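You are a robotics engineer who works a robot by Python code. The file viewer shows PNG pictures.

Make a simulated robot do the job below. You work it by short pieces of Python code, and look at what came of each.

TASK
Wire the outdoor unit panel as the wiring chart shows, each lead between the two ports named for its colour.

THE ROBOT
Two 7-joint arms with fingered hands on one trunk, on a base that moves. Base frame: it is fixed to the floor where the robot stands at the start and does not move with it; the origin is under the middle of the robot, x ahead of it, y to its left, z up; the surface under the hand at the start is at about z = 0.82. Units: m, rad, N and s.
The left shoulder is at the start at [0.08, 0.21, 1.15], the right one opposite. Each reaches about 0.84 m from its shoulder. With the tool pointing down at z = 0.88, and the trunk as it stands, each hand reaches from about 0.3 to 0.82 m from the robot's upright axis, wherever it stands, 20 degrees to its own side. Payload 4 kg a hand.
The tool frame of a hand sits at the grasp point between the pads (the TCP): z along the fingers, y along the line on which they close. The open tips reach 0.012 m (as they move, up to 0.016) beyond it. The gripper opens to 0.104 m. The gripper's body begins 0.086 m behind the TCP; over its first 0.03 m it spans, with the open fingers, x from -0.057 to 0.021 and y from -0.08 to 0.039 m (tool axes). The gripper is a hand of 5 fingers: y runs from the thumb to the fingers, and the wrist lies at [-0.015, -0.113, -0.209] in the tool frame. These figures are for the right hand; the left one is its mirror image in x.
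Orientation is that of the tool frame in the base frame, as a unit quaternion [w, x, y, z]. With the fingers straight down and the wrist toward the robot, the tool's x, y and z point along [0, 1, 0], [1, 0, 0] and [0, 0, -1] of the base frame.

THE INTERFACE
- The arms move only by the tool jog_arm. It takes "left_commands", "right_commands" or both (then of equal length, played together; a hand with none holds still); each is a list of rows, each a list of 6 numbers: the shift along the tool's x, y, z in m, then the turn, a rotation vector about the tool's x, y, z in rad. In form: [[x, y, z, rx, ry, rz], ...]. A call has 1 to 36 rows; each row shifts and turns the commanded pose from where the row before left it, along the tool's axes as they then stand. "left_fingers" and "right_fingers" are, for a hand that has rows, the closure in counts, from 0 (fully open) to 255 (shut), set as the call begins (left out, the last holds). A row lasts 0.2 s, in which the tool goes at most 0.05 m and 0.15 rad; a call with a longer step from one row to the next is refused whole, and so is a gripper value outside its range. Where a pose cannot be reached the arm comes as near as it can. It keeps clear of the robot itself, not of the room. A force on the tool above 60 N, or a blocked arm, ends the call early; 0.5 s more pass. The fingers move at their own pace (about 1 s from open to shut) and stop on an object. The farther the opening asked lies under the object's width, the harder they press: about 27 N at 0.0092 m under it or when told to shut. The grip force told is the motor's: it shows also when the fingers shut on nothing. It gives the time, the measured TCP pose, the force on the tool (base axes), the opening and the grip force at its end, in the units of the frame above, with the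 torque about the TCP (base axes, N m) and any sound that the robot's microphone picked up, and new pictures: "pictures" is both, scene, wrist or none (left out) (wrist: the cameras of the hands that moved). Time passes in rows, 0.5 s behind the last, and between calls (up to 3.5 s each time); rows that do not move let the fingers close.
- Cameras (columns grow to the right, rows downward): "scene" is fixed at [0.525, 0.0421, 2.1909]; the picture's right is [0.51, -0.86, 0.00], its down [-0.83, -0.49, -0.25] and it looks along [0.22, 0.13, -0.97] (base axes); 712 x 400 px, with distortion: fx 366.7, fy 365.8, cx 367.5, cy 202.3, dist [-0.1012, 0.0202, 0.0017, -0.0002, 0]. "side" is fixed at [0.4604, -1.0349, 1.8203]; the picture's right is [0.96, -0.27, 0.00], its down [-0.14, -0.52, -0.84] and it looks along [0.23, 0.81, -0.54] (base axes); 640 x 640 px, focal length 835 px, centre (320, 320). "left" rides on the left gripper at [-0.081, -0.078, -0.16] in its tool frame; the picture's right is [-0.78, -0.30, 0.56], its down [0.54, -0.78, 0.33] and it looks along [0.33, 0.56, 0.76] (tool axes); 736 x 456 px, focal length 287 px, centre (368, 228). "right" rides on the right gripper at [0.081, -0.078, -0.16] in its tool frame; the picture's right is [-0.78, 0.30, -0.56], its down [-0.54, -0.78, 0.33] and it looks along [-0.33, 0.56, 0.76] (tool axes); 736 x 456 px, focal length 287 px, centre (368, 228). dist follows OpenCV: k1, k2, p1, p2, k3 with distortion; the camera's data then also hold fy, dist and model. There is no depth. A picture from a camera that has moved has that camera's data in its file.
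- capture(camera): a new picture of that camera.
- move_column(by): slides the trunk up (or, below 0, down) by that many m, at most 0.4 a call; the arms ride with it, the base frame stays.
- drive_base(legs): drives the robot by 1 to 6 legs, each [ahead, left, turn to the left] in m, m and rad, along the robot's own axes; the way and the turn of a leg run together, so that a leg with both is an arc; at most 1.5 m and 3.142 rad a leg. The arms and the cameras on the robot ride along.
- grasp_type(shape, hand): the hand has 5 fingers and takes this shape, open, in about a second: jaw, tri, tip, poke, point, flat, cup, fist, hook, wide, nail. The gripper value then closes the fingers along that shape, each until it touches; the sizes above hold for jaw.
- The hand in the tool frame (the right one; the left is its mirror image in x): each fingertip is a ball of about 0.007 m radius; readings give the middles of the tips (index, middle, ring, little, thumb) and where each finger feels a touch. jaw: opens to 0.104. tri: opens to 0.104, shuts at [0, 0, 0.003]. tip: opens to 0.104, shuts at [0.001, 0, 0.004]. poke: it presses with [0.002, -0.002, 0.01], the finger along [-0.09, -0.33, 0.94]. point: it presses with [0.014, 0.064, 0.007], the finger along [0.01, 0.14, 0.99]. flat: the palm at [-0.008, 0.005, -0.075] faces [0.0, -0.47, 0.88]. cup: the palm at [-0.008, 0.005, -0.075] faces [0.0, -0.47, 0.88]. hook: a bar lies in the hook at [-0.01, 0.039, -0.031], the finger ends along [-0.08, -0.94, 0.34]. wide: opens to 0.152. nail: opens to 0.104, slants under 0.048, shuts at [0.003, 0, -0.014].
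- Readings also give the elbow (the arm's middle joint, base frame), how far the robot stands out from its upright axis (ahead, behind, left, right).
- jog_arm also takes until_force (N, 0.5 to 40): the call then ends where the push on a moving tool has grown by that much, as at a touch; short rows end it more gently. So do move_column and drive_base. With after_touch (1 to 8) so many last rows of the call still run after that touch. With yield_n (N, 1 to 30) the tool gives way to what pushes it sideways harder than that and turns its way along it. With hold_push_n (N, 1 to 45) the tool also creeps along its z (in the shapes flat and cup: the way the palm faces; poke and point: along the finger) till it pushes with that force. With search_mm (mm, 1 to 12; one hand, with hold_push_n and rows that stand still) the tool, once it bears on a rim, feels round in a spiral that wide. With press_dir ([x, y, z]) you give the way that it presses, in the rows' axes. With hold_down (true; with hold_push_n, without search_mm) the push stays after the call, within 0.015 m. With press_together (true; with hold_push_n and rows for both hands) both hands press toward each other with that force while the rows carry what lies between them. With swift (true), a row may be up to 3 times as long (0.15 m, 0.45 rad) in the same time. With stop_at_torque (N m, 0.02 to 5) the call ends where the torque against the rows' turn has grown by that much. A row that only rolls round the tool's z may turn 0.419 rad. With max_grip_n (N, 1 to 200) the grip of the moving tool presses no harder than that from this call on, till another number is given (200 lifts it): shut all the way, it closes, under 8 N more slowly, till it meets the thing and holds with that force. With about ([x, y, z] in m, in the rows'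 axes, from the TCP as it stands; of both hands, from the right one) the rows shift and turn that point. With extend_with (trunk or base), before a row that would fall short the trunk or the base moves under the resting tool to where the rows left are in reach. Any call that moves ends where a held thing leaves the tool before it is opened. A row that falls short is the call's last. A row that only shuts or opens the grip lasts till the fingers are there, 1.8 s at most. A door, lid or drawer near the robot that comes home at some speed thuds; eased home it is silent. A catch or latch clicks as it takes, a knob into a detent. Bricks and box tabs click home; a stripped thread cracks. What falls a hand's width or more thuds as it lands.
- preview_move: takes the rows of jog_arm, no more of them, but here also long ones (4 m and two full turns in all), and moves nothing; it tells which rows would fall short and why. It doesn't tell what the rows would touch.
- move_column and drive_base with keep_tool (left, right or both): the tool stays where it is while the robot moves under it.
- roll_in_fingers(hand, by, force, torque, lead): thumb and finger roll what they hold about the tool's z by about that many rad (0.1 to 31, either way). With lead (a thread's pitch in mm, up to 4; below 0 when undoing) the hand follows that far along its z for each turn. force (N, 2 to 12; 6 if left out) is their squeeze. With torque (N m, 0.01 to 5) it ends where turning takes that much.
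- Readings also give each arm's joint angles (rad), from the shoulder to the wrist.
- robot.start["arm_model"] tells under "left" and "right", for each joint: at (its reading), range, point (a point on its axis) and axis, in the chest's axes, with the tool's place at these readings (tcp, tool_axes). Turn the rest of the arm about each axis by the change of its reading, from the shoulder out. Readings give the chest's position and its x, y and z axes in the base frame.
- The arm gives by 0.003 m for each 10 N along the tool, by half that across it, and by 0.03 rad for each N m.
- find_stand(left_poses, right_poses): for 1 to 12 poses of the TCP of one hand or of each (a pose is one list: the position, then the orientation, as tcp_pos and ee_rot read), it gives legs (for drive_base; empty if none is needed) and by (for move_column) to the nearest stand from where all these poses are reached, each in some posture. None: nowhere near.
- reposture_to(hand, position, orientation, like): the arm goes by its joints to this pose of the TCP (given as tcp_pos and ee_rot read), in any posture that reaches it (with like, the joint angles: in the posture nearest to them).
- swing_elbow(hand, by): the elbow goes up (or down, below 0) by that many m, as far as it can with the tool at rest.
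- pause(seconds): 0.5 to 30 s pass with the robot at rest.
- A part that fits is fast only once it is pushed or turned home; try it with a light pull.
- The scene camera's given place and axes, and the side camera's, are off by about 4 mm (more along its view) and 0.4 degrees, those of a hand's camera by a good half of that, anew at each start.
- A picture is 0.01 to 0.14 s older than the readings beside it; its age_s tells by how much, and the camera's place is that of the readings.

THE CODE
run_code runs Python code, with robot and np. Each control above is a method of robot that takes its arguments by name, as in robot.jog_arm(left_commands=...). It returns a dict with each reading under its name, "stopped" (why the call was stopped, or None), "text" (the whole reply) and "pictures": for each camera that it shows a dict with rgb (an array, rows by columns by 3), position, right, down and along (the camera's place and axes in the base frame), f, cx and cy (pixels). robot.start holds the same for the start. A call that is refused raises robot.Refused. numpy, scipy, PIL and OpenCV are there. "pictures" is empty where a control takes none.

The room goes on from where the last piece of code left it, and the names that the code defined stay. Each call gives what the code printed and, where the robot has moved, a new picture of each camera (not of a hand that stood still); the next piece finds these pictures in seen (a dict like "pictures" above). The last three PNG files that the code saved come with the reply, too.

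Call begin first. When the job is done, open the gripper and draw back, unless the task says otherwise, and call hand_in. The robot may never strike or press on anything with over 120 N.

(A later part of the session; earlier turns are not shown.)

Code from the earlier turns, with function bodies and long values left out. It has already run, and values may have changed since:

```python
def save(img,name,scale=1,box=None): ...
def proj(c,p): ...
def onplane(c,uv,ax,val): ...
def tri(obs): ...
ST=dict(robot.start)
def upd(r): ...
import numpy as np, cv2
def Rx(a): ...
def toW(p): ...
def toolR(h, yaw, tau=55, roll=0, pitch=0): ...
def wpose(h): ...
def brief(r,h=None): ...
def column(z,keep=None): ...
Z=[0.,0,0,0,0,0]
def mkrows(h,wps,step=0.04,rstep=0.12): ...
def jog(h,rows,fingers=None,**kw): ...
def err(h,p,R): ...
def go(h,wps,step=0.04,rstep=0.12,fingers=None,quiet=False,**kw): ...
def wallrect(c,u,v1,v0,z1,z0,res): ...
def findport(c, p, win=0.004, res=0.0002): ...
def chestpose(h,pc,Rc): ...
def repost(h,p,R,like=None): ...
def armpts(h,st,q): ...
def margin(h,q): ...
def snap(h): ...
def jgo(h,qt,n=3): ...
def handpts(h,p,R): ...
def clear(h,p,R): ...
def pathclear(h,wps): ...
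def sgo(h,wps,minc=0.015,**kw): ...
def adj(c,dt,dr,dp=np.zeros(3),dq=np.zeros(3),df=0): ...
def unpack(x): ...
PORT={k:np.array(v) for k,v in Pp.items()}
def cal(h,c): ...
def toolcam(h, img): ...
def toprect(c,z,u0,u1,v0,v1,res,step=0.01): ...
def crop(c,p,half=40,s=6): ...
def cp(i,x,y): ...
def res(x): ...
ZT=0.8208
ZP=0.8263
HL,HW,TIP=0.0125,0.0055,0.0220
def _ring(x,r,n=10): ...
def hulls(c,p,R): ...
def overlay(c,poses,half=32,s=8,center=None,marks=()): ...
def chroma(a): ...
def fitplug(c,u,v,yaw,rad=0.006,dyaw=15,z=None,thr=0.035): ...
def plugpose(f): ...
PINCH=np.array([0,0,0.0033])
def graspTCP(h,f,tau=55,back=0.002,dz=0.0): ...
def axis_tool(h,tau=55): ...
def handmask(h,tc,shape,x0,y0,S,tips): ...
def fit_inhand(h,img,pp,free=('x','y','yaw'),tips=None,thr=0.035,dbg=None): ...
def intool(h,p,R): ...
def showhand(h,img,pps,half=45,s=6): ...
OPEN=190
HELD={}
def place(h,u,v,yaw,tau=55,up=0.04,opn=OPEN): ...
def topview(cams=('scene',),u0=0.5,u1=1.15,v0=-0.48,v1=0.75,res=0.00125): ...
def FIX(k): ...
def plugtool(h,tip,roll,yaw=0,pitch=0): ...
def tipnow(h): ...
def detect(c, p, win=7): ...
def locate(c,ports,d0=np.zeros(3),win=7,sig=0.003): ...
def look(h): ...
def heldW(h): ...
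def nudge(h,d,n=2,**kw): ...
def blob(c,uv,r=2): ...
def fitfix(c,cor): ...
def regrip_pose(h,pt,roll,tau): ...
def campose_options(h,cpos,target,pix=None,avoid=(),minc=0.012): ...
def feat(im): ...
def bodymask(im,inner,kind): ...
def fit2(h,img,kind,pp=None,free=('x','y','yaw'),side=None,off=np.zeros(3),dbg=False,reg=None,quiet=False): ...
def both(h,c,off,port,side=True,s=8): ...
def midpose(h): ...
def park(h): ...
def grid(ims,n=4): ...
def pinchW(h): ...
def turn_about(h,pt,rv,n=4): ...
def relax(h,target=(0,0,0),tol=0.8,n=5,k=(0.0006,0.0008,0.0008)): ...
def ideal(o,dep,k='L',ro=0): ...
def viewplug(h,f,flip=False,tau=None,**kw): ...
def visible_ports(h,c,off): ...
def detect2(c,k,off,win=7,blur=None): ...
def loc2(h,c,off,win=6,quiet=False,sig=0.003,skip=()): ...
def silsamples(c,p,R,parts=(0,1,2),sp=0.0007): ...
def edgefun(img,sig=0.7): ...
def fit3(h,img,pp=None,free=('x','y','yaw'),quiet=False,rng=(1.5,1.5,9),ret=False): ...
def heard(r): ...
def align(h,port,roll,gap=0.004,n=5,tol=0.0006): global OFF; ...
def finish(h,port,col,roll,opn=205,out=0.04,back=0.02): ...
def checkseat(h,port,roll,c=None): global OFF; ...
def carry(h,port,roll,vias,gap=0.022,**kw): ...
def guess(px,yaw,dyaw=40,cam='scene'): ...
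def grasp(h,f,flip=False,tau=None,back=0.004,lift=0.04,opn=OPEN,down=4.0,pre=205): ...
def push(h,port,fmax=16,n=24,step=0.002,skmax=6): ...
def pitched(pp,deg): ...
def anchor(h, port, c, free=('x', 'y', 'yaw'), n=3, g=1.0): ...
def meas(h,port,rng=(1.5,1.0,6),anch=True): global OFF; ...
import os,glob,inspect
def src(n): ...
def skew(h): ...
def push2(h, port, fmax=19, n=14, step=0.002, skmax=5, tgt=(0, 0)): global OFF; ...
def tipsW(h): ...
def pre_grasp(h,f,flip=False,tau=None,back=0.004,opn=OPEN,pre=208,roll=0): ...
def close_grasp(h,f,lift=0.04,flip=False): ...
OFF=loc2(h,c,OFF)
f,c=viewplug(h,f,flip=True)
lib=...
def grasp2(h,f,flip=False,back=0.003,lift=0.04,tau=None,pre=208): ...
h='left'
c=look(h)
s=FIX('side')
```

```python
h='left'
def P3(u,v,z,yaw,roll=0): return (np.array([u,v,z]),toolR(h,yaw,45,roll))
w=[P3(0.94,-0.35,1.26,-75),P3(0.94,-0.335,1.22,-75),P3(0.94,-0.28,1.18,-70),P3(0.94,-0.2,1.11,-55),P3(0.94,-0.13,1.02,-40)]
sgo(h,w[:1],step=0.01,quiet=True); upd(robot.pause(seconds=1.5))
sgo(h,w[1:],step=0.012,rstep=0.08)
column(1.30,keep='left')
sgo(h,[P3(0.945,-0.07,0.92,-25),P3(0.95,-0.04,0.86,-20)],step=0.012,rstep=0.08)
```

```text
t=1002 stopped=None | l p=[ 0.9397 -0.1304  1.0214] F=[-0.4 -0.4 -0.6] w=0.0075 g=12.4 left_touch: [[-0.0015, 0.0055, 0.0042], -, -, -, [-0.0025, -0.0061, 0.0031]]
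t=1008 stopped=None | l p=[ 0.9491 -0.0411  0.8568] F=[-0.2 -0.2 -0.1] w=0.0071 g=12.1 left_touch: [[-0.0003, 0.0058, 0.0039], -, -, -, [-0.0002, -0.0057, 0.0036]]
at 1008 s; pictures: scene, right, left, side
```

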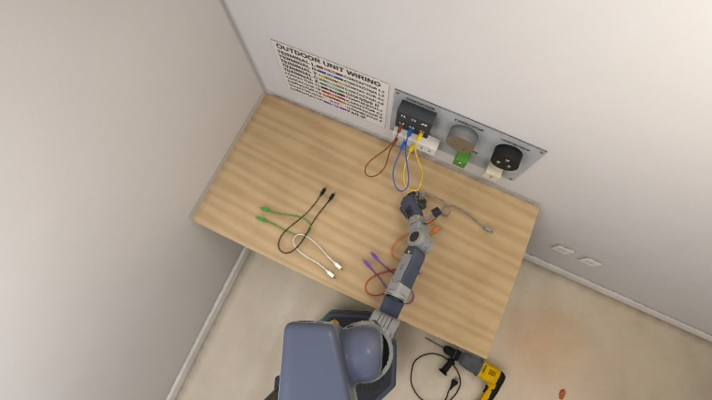

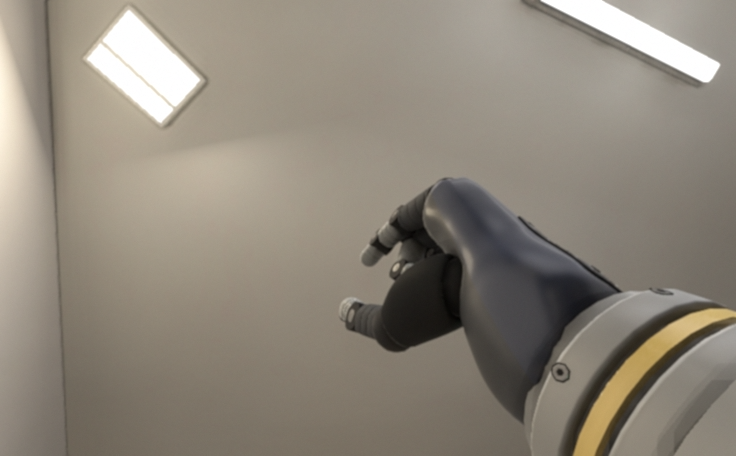

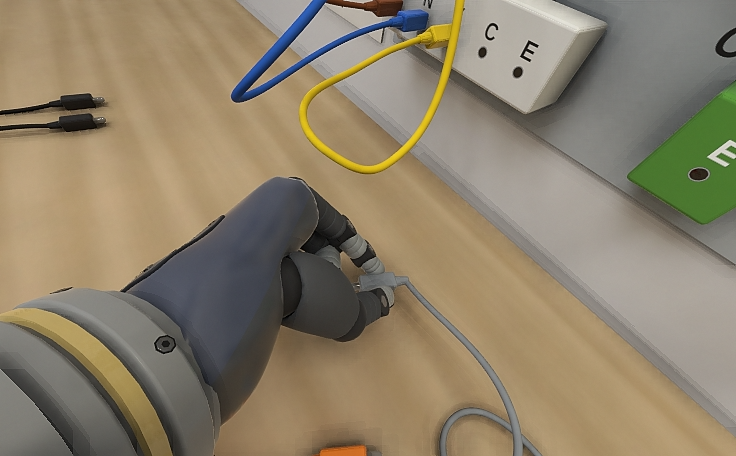

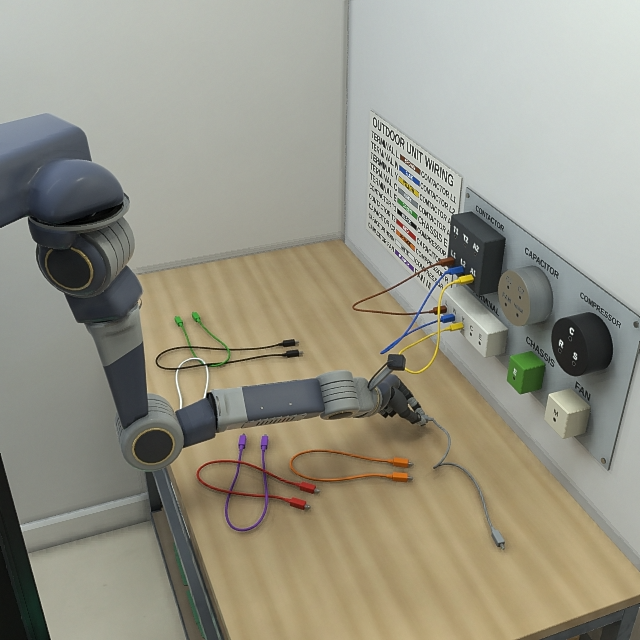

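```python
lib='''
def setdown(h,up=0.04,back=0.03):
    p,R=wpose(h); z1=ZT+0.0075-(R@PINCH)[2]
    if p[2]>z1+0.012: go(h,[(np.r_[p[:2],z1+0.01],None)],step=0.006,quiet=True,until_force=5)
    jog(h,mkrows(h,[(np.r_[p[:2],z1-0.003],None)],0.001),until_force=2.0)
    jog(h,[Z]*3,fingers=200); HELD.pop(h,None)
    p,R=wpose(h); b=R[:,2]*[1,1,0]; b/=np.linalg.norm(b)
    go(h,[(p+[0,0,0.015],None),(p+[0,0,up]-b*back,None)],step=0.008,quiet=True)
'''
open('lib28.py','a').write(lib); exec(lib)
setdown(h)
s=FIX('side'); q=onplane(s,(499,538),2,ZP); print(q)
f=tuple(float(x) for x in fitplug(s,q[0],q[1],-100,dyaw=25)); print(f)
sgo(h,[P3(0.90,-0.15,0.93,-55)],step=0.025,rstep=0.1,quiet=True,fingers=OPEN)
f,c=viewplug(h,f)
save(overlay(c,[plugpose(f)],50,6),'b.png')
```

```text
[ 0.9479 -0.3228  0.8263]
(0.9478683536233695, -0.31836757306095326, -101.51382077998126)
plug (0.9455, -0.3187, -102.0368)
at 1021 s; pictures: scene, left, side, b.png
```

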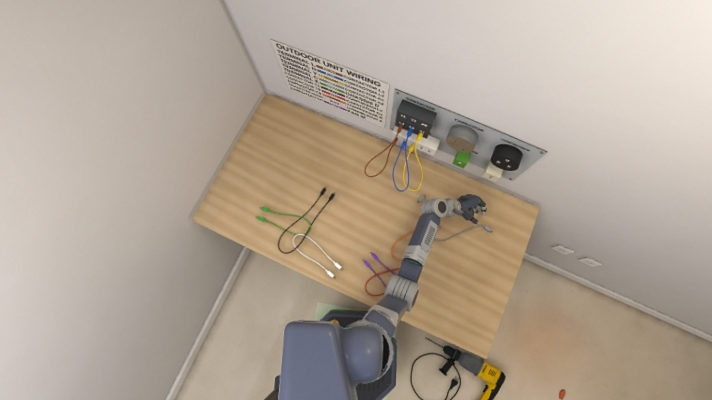

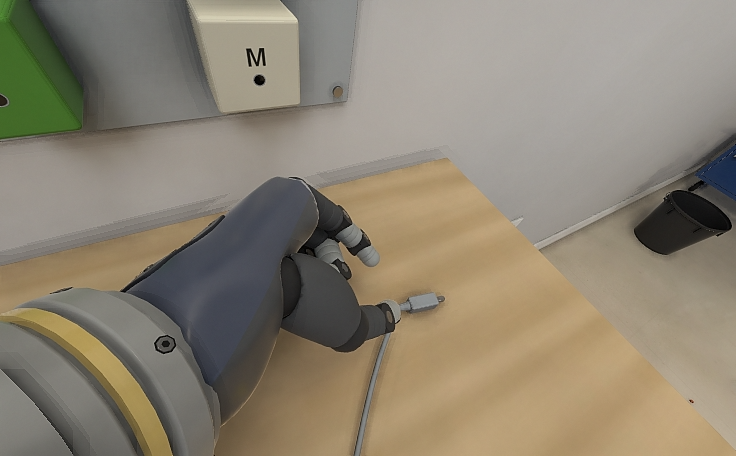

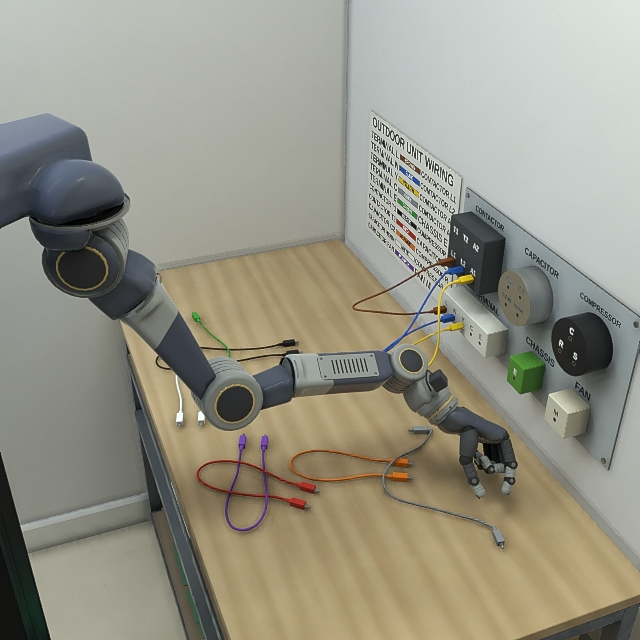

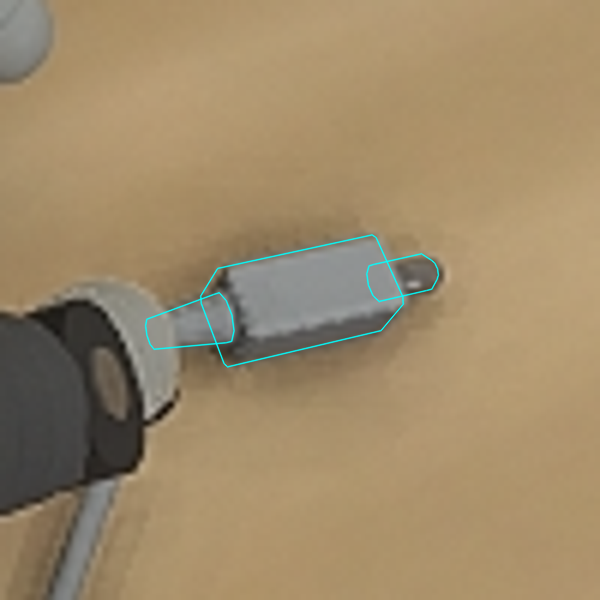

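```python
lib='''
def close_grasp(h,f,lift=0.04,zp=0.0037):
    r=jog(h,[Z]*5,fingers=255,max_grip_n=200); brief(r,h)
    c2=look(h); pg,Rg=wpose(h)
    p0,R0=intool(h,*plugpose(f)); m=np.mean([ST[h+'_fingertips'][i] for i in(0,4)],0)
    zz=np.dot(m-p0,R0[:,2]); p0=p0+R0[:,2]*(zz-zp)*0.7
    pp=fit3(h,c2['rgb'],fit_inhand(h,c2['rgb'],(p0,R0)))
    print('tips z',((tipsW(h)[[0,4],2]-ZT)*1000).round(1))
    r=go(h,[(pg+[0,0,lift],None)],step=0.006,quiet=True)
    c3=look(h); pp2=fit3(h,c3['rgb'],pp); HELD[h]=pp2
    print('tips in plug frame mm',((np.array(ST[h+'_fingertips'])[[0,4]]-pp2[0])@pp2[1]*1000).round(1).tolist())
    return np.hstack([showhand(h,c2['rgb'],[pp],40,6),showhand(h,c3['rgb'],[pp,pp2],40,6)])
def grasp2(h,f,flip=False,back=0.003,lift=0.04,tau=None,pre=210,extra=0.0012):
    pre_grasp(h,f,flip,tau,back,pre=pre)
    if extra: r=nudge(h,[0,0,-extra],3); print(' F',toW(r[h+'_wrist_force']).round(1),[i for i,t in enumerate(r.get(h+'_touch') or []) if t])
    return close_grasp(h,f,lift)
'''
open('lib28.py','a').write(lib); exec(lib)
save(grasp2(h,f),'b.png')
```

```text
touch dz 0.0001 [-0.1 -0.4 -0.1] [0.  0.3 0.4] [None, None, None, None, [0.0049, -0.0179, 0.0108]] tips z [ 7.7 37.5 31.  27.4  8.3] F [ 0.3 -0.9  1.7]
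 F [-0.3 -0.3  3.8] [4]
t=1028 stopped=None | l p=[ 0.9471 -0.3139  0.8299] F=[-0.6  0.4  3. ] w=0.0056 g=26.7 left_touch: [[-0.0014, 0.007, 0.0046], -, -, -, [-0.003, -0.0051, 0.0032]]
inhand fit {'x': 1.3, 'y': -0.6, 'yaw': 2.4}
fit3 {'x': 0.5, 'y': 0.5, 'yaw': -4.1} score 0.88 n=45
tips z [6.8 8.5]
fit3 {'x': -0.4, 'y': -0.4, 'yaw': 0.2} score 0.93 n=47
tips in plug frame mm [[-3.5, 11.4, 2.2], [-1.5, -9.9, 4.5]]
at 1032 s; pictures: scene, left, side, b.png
```

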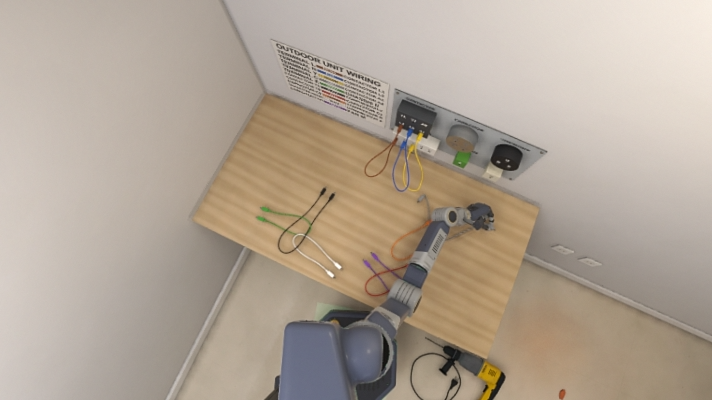

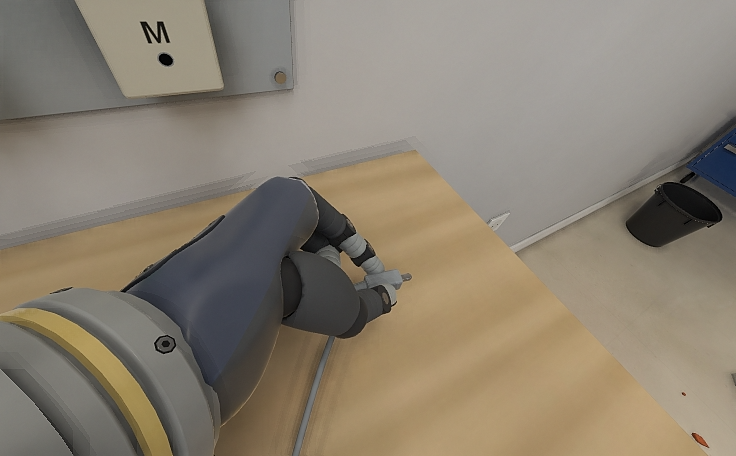

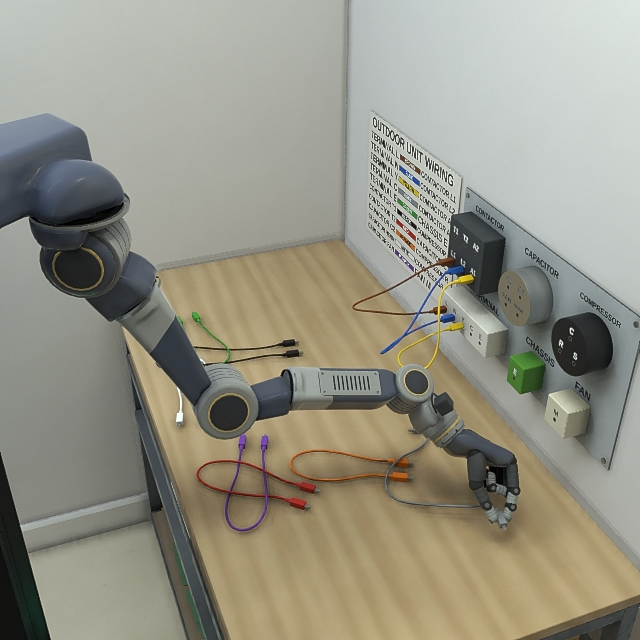

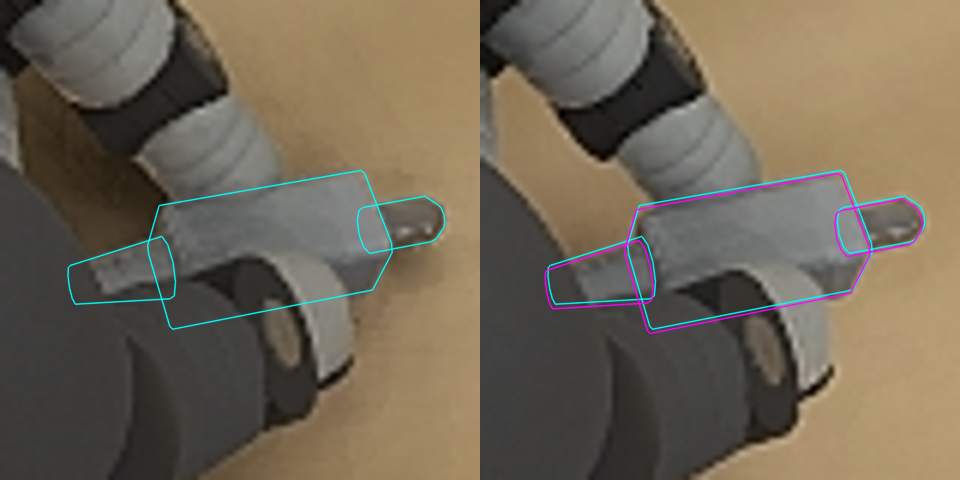

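```python
h='left'; print(ST['left_fingertips'][0],ST['left_fingertips'][4],ST['left_gripper_force'])
sgo(h,[P3(0.95,-0.24,1.0,-80),P3(0.95,-0.18,1.12,-60)],step=0.015,rstep=0.08,quiet=True)
column(1.38)
sgo(h,[P3(0.96,-0.2,1.28,-55),P3(0.97,-0.29,1.27,-55)],step=0.012,rstep=0.08)
upd(robot.pause(seconds=2))
```

```text
[-0.0003, 0.0104, 0.004] [-0.0032, -0.0109, 0.0033] 11.9
t=1042 stopped=None | l p=[ 0.9709 -0.2896  1.2724] F=[0.3 0.2 0.9] w=0.0066 g=12.3 left_touch: [[-0.0005, 0.0071, 0.0037], -, -, -, [-0.0013, -0.0052, 0.0031]]
at 1044 s; pictures: scene, right, left, side
```

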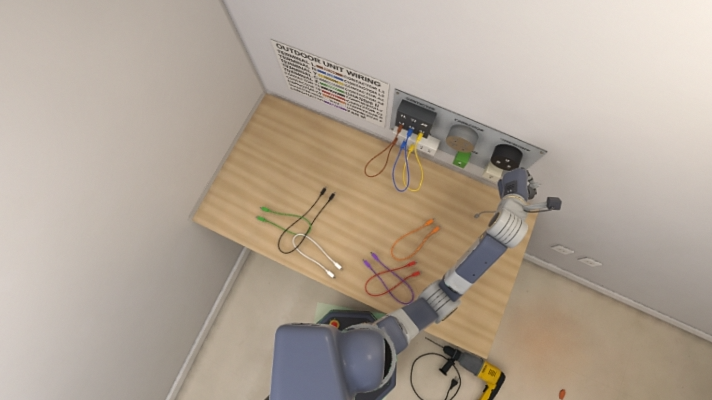

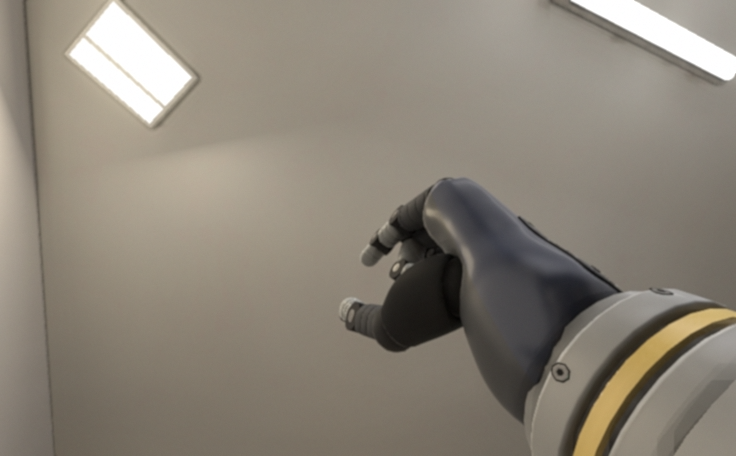

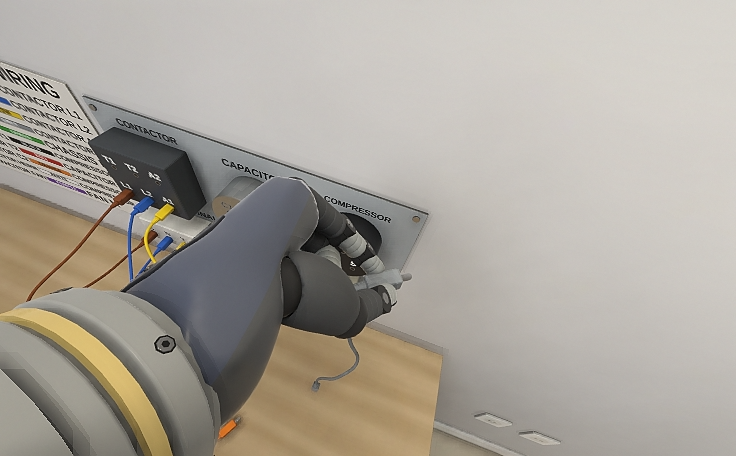

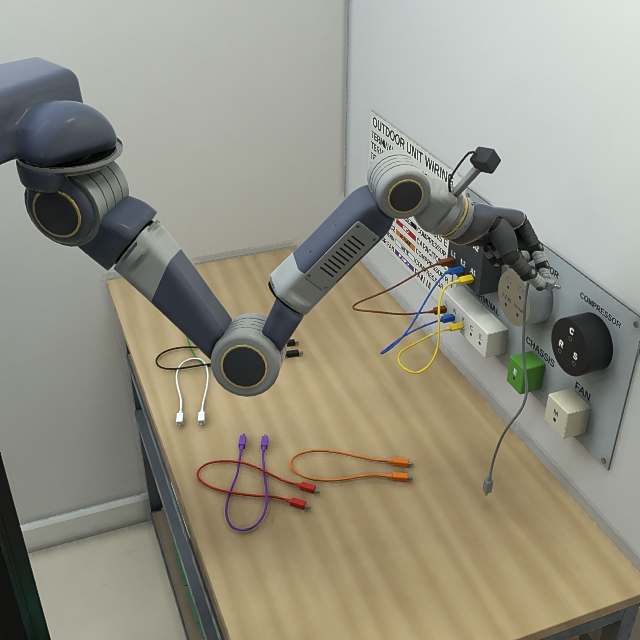

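```python
h='left'; port='C'; roll=30
sgo(h,[P3(0.975,-0.285,1.23,-55),P3(0.97,-0.23,1.19,-50),P3(0.97,-0.16,1.12,-40,5)],step=0.012,rstep=0.08,quiet=True)
column(1.23,keep='left')
c=carry(h,port,roll,[((1.02,-0.09,1.03),20,-20),((1.055,-0.03,0.965),30,-5)])
c=align(h,port,roll)
save(both(h,c,OFF,port),'b.png')
```

```text
t=1057 stopped=None | l p=[1.037  0.0305 0.9598] F=[-0.8  0.3 -0.3] w=0.0065 g=11.8 left_touch: [[-0.0009, 0.0063, 0.004], -, -, -, [-0.0008, -0.0055, 0.0033]]
 q [0.866, 0.684, 0.255, 0.946, -1.51, -1.11, 2.108] elbow [ 0.58 -0.11  0.99]
fit3 {'x': -0.0, 'y': -0.1, 'yaw': 0.0} score 1.13 n=51
off [-1.  -1.3  0.1] rot [ 0.    0.03 -0.12] C:0.96/0.1 E:0.97/0.1 FAN:0.91/0.0 T1:0.95/0.0 T2:0.96/0.0
 align [-20.9  -0.6  -1.9] ang 0.1
 align [-4.2  0.2  0.8] ang 1.2
 align [-3.8 -0.7  0.7] ang 1.5
 align [-4.2  0.2 -0.1] ang 0.4
at 1063 s; pictures: scene, right, left, side, b.png
```

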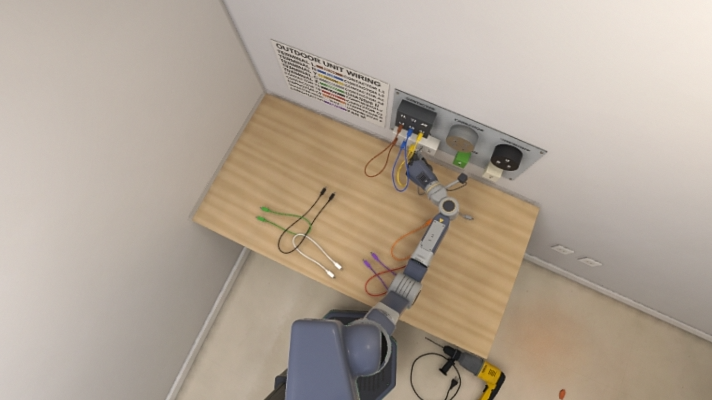

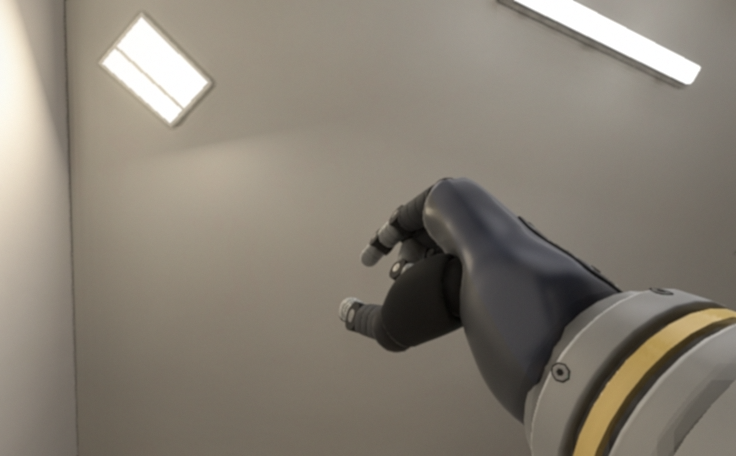

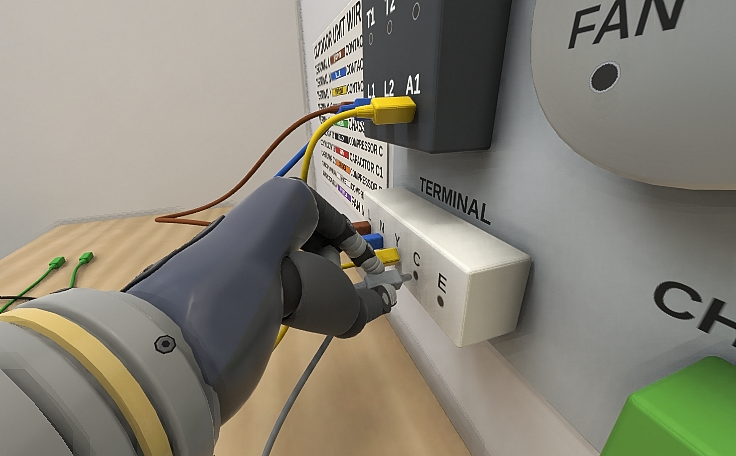

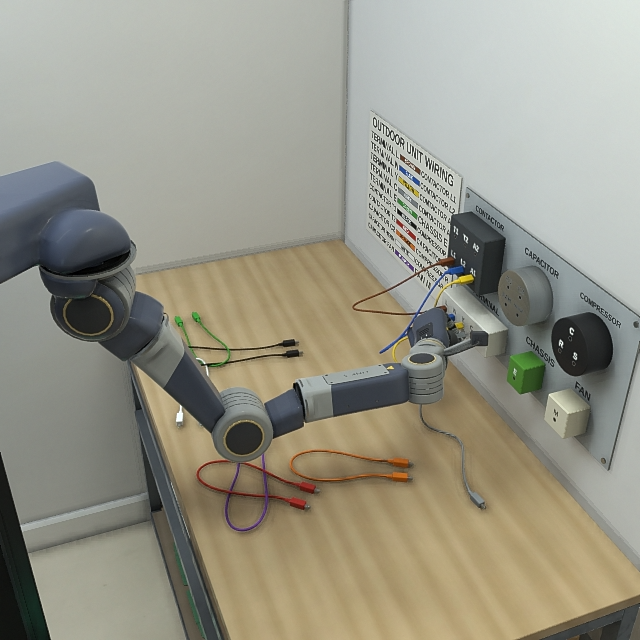

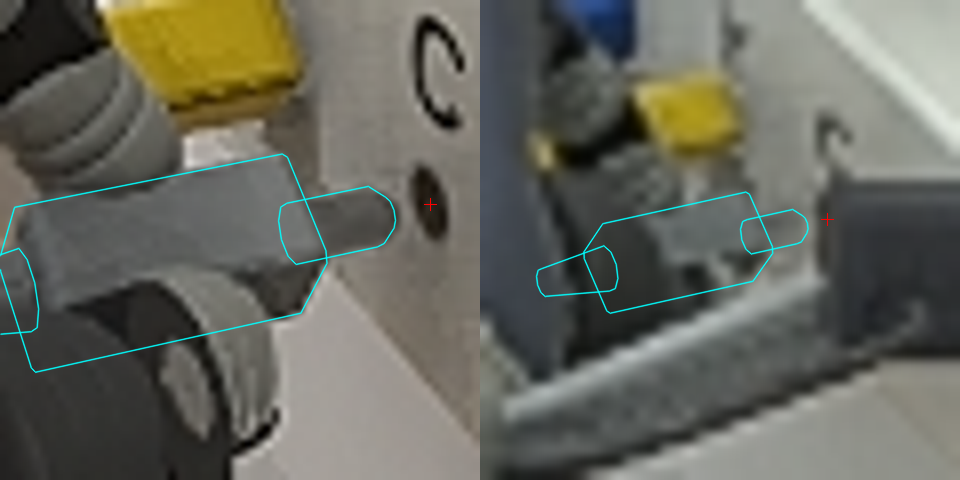

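```python
lib='''
def push3(h,port,fmax=17,n=24,step=0.002,skmax=4.5):
    ims=[]; snapped=False; sk0=skew(h); hd=[]; hold=0; ref=None
    for i in range(n):
        c,F,t,A,R=meas(h,port); hd+=heard(ST)
        dth=skew(h)-sk0; sk=np.hypot(dth[0],dth[2])*1000; pw=pinchW(h)-PORT[port]-OFF
        rv=np.cross(R[:,0],[1,0,0]); tilt=np.degrees(np.linalg.norm(rv))
        print(' tip',(t*1000).round(1),'pinch',(pw*1000).round(1),'tilt %.1f'%tilt,'F',F.round(1),'g%.0f'%ST[h+'_gripper_force'],'sk%.1f'%sk,'in' if ref is not None else '',hd or '')
        ims.append(overlay(c,[heldW(h)],28,4,center=PORT[port]+OFF-[0.014,0,0],marks=[PORT[port]+OFF]))
        if hd: snapped=True; break
        if F[0]<-fmax or sk>skmax or np.hypot(F[1],F[2])>2.5+0.2*abs(F[0]) or (F[0]<-4 and t[0]<-0.0012) or (F[0]<-8 and t[0]<0.0012): print(' ABORT'); break
        p,Rt=wpose(h); d=np.array([step,0,0]); w=np.zeros(3)
        if ref is None and t[0]>0.002 and F[0]<-3 and tilt<3: ref=pw[1:]-0.5*A[1:]
        if ref is not None: d[1:]=np.clip(0.5*(ref-pw[1:]),-0.0008,0.0008)
        elif F[0]>-1.2 and t[0]<0.0005: d+=np.clip(-0.6*np.array([0,t[1],t[2]]),-0.001,0.001)
        else:
            w=rv*0.5 if tilt>1.5 else w; w=w*min(1,np.radians(2)/(np.linalg.norm(w)+1e-9)); d+=np.clip(-0.4*np.array([0,t[1],t[2]]),-0.001,0.001)
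            if tilt>3 and hold<2: d[0]=0; hold+=1
            else: hold=0
        r=jog(h,[[float(x) for x in np.r_[Rt.T@d/2,Rt.T@w/2]]]*2,about=[float(x) for x in Rt.T@(PORT[port]+OFF-p)]); hd=heard(r)
        if r['stopped']: print(r['stopped']); break
    return snapped,ims
'''
open('lib29.py','w').write(lib); exec(lib)
sn,ims=push3(h,port)
save(grid(ims,5),'b.png')
```

```text
tip [-4.2  0.3 -0.1] pinch [-29.2   0.    2.7] tilt 0.4 F [-0.2 -0.8 -0.5] g12 sk0.0  
 tip [-2.4 -0.1 -0.4] pinch [-27.5  -0.4   2.3] tilt 0.2 F [ 0.2 -0.1  0.1] g12 sk0.0  
 tip [-1.4 -0.6 -0.3] pinch [-26.1   0.1   2.9] tilt 3.5 F [-1.4 -0.7  0.3] g12 sk0.0  
 tip [ 0.  -0.7  0.6] pinch [-25.3  -0.5   3.7] tilt 0.4 F [ 0.2 -0.6  0.7] g12 sk2.1  
 tip [0.8 0.3 0.4] pinch [-24.1   0.4   3.4] tilt 0.8 F [-1.7  0.1  1. ] g12 sk2.1  
 tip [1.5 0.9 0.3] pinch [-23.8   2.    2.8] tilt 0.8 F [-2.8  0.4  1.9] g26 sk1.9  
 tip [1.5 0.5 0.3] pinch [-23.7   1.9   3. ] tilt 0.9 F [-5.7  0.8  2.2] g27 sk2.4  
 tip [1.5 0.3 0.6] pinch [-22.9   1.8   3.9] tilt 2.0 F [-8.4  1.   1.7] g27 sk2.4  
 tip [1.5 0.6 0.5] pinch [-23.    2.    3.5] tilt 1.5 F [-11.5   1.8   2.8] g27 sk3.4  
 tip [1.5 0.3 0.4] pinch [-21.7   1.5   2.8] tilt 3.1 F [-12.7   1.7   3.2] g27 sk5.3  
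 ABORT
at 1074 s; pictures: scene, right, left, side, b.png
```

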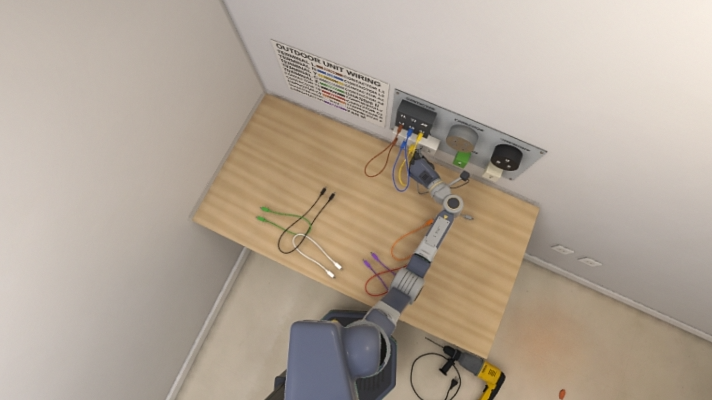

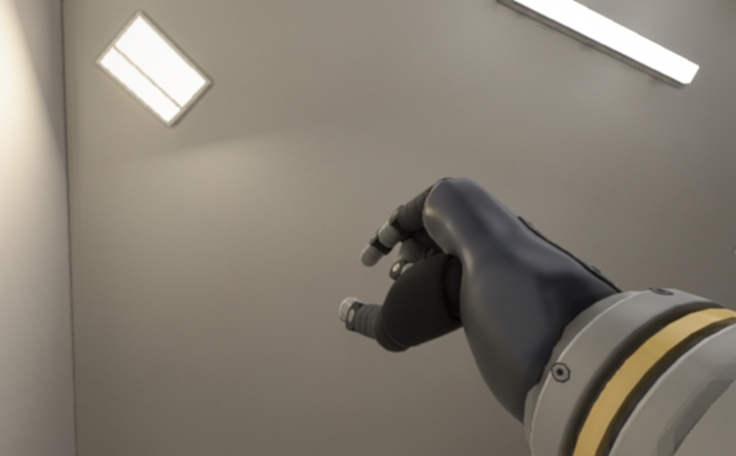

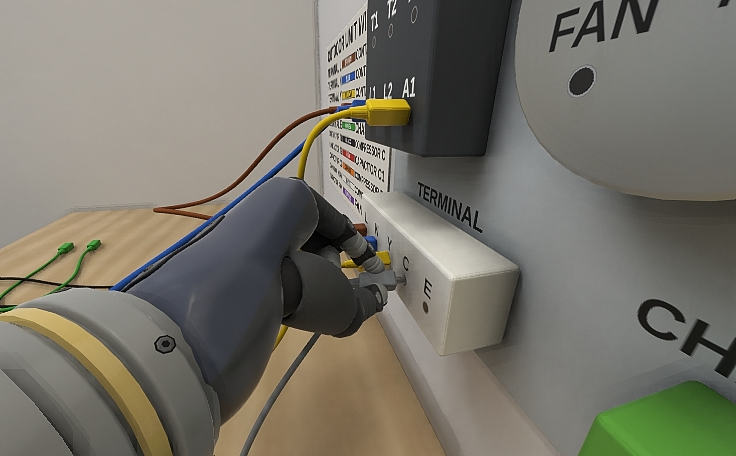

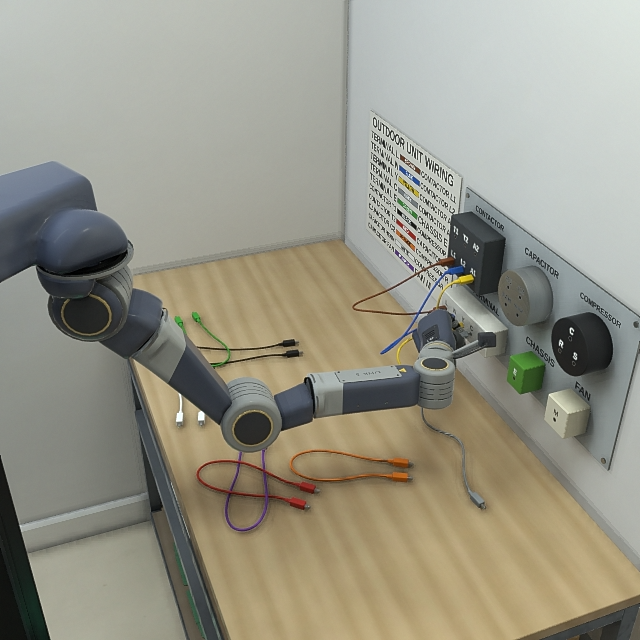

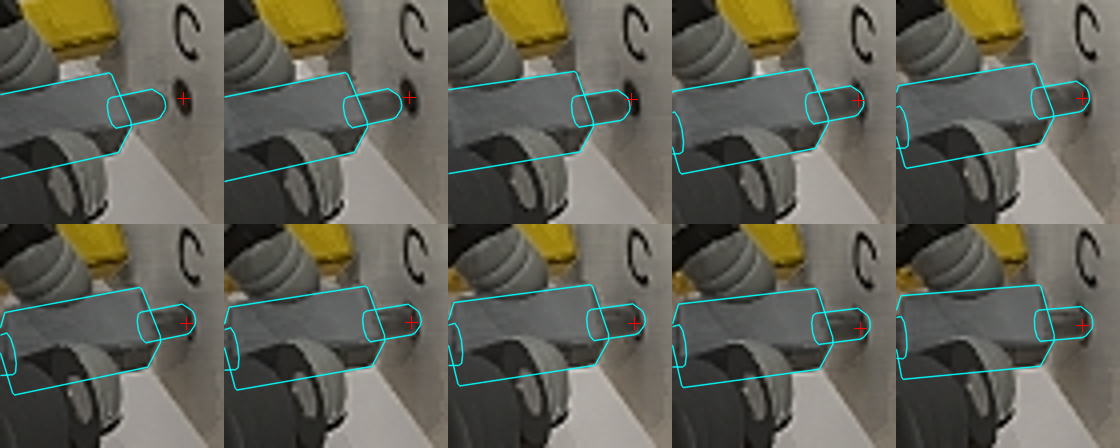

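```python
print(ST['left_fingertips'][0],ST['left_fingertips'][4],ST['left_touch'])
r=jog(h,[Z]*3,fingers=255,max_grip_n=10); brief(r,h)
for i in range(3):
    r=nudge(h,[-0.002,0,0]); c,F,t,A,R=meas(h,port,anch=False)
    print((t*1000).round(1),((pinchW(h)-PORT[port]-OFF)*1000).round(1),F.round(1),(skew(h)*1000).round(1),R[:,0].round(3))
    if F[0]>-4: break
print(ST['left_fingertips'][0],ST['left_fingertips'][4],ST['left_touch'])
save(both(h,c,OFF,port),'b.png'); save(crop(c,PORT[port]+OFF-[0.014,0,0],40,10)[0],'a.png')
```

```text
[-0.0009, 0.0106, 0.0052] [0.0038, -0.0086, 0.0019] [[0.0001, 0.0075, 0.0039], None, None, None, [0.0032, -0.0028, 0.0016]]
t=1075 stopped=None | l p=[1.0641 0.0307 0.962 ] F=[-11.8   1.5   3.4] w=0.0031 g=10.8 left_touch: [[-0.0006, 0.0092, 0.0048], -, -, -, [0.0032, -0.0014, 0.002]]
[ 1.4 -0.5  0.7] [-20.8   0.7   1.6] [-5.9  0.   2.2] [  3.9 -21.3  -2.1] [1.    0.017 0.001]
[1.3 0.  0.7] [-21.1   1.    1.5] [-4.3 -0.7  2.5] [  3.9 -21.3  -2.1] [0.999 0.031 0.006]
[ 1.4 -0.   0.6] [-20.6   0.4   1.4] [-2.7 -1.1  2.2] [  4.9 -19.8  -2.5] [0.998 0.06  0.028]
[-0.0009, 0.0112, 0.0058] [0.004, -0.0086, 0.0033] [[0.0009, 0.0079, 0.0052], None, None, None, [0.0032, -0.0038, 0.0035]]
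at 1079 s; pictures: scene, side, b.png, a.png
```

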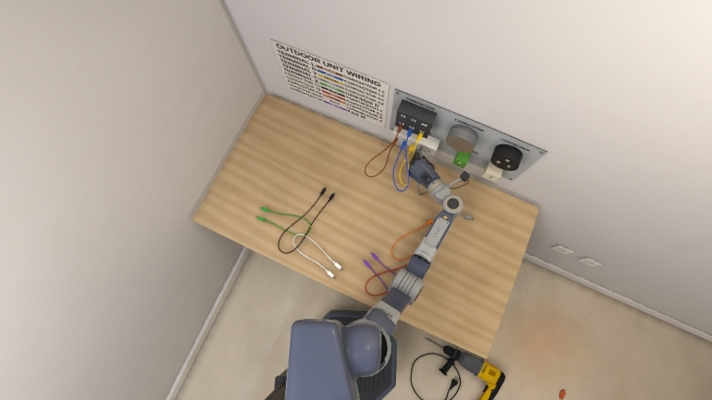

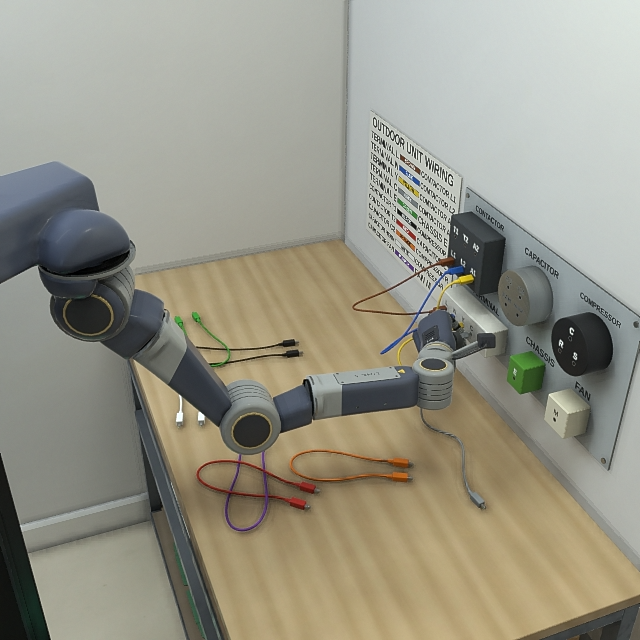

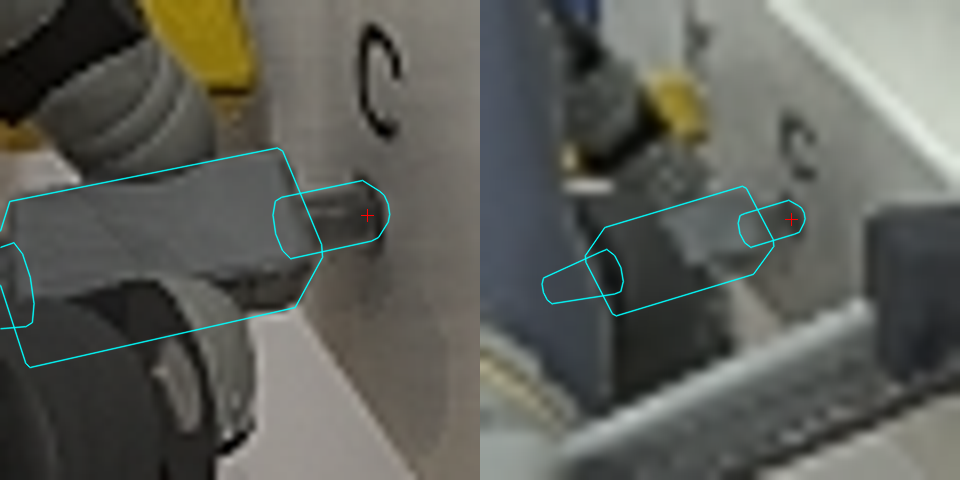

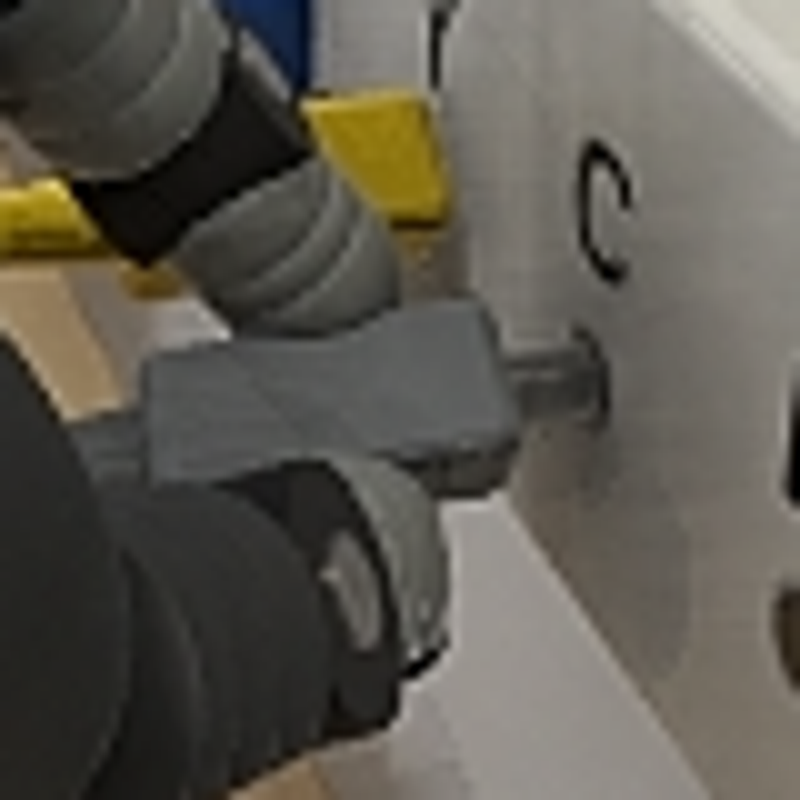

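```python
def stat(h,port,roll,anch=False):
    c,F,t,A,R=meas(h,port,anch=anch); Q=Rx(np.radians(roll)); tp=(tipsW(h)[[0,4]]-PORT[port]-OFF)@Q*1000
    print(' tip',(t@Q*1000).round(1),'ax',np.degrees(R[:,0]@Q)[1:].round(1),'idx',tp[0].round(1),'thb',tp[1].round(1),'F',(F@Q).round(1),'g%.0f'%ST[h+'_gripper_force'],heard(ST) or '')
    return c,F,t
print(err(h,wpose(h)[0],toolR(h,0,45,30))[1])
for i in range(4):
    c,F,t=stat(h,port,30)
    if np.hypot(F[1],F[2])<0.8: break
    nudge(h,np.r_[0.0004*(F[0]+3),np.clip(F[1:]*0.0006,-0.0015,0.0015)])
save(both(h,c,OFF,port),'b.png')
```

```text
[-0.5252  2.5506 -1.8355]
 tip [ 1.2 -0.9  0.5] ax [-1.1 -0.3] idx [-18.6  11.    2. ] thb [-22.7  -9.    0.1] F [-2.9  0.1  2.2] g10 
 tip [1.1 0.2 0.9] ax [ 4.9 -0.6] idx [-19.8  11.8   3.5] thb [-22.6 -11.1   1.1] F [-2.3 -0.2  0.7] g9
at 1080 s; pictures: scene, side, b.png
```

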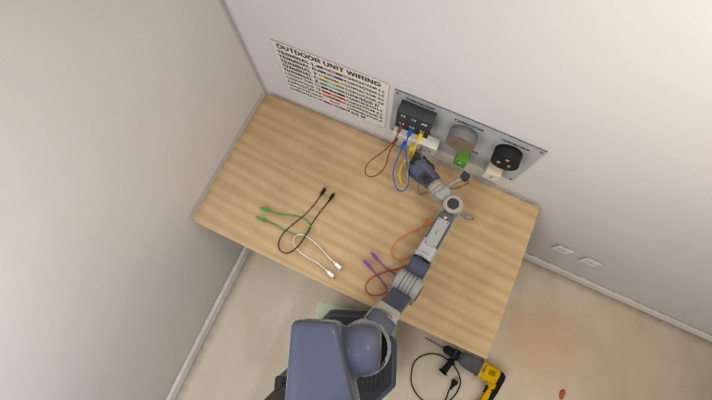

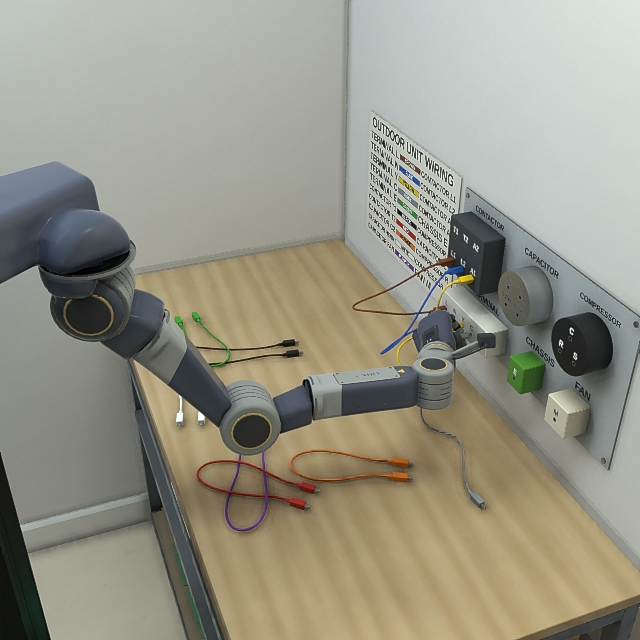

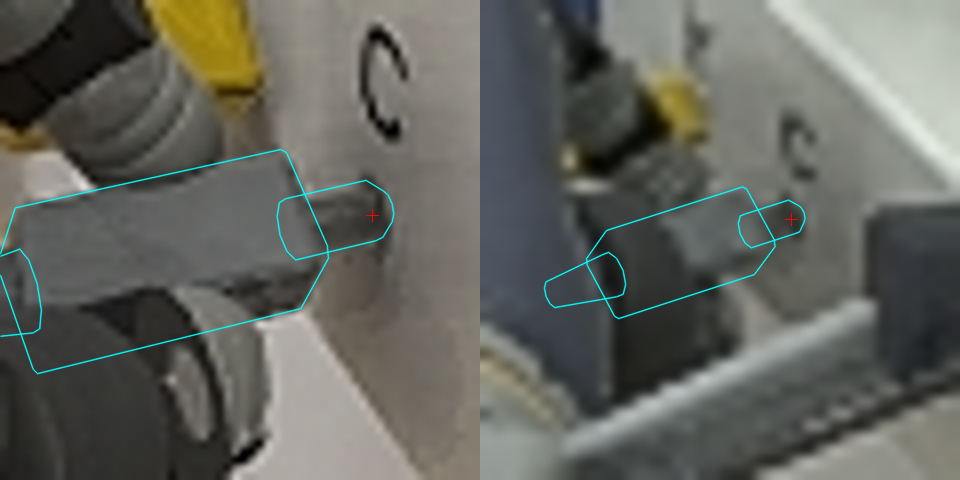

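```python
def wire(c,p,R,half=30,s=12,center=None,gain=1.0):
    im,(x0,y0,s)=crop(c,p if center is None else center,half,s); im=im.astype(np.float32)
    if gain!=1: m=np.median(im); im=(im-m)*gain+110
    im=np.clip(im,0,255).astype(np.uint8).copy(); raw=im.copy()
    C=np.array([[x,y,z] for x in(-HL,HL) for y in(-HW+0.0003,HW-0.0003) for z in(-HW+0.0003,HW-0.0003)]); q=(proj(c,C@R.T+p)-[x0,y0]+0.5)*s-0.5
    for i in range(8):
        for j in range(i):
            if bin(i^j).count('1')==1: cv2.line(im,tuple(np.round(q[i]).astype(int)),tuple(np.round(q[j]).astype(int)),(0,255,255),1,cv2.LINE_AA)
    for hl in hulls(c,p,R)[1:]: cv2.polylines(im,[np.round(((hl-[x0,y0]+0.5)*s-0.5)*16).astype(np.int32)],True,(0,255,255),1,cv2.LINE_AA,4)
    return np.hstack([raw,im])
save(wire(c,*ideal(OFF,0.0012,port,30),half=32,s=11,gain=2.0),'b.png')
```

```text
at 1080 s; pictures: b.png
```

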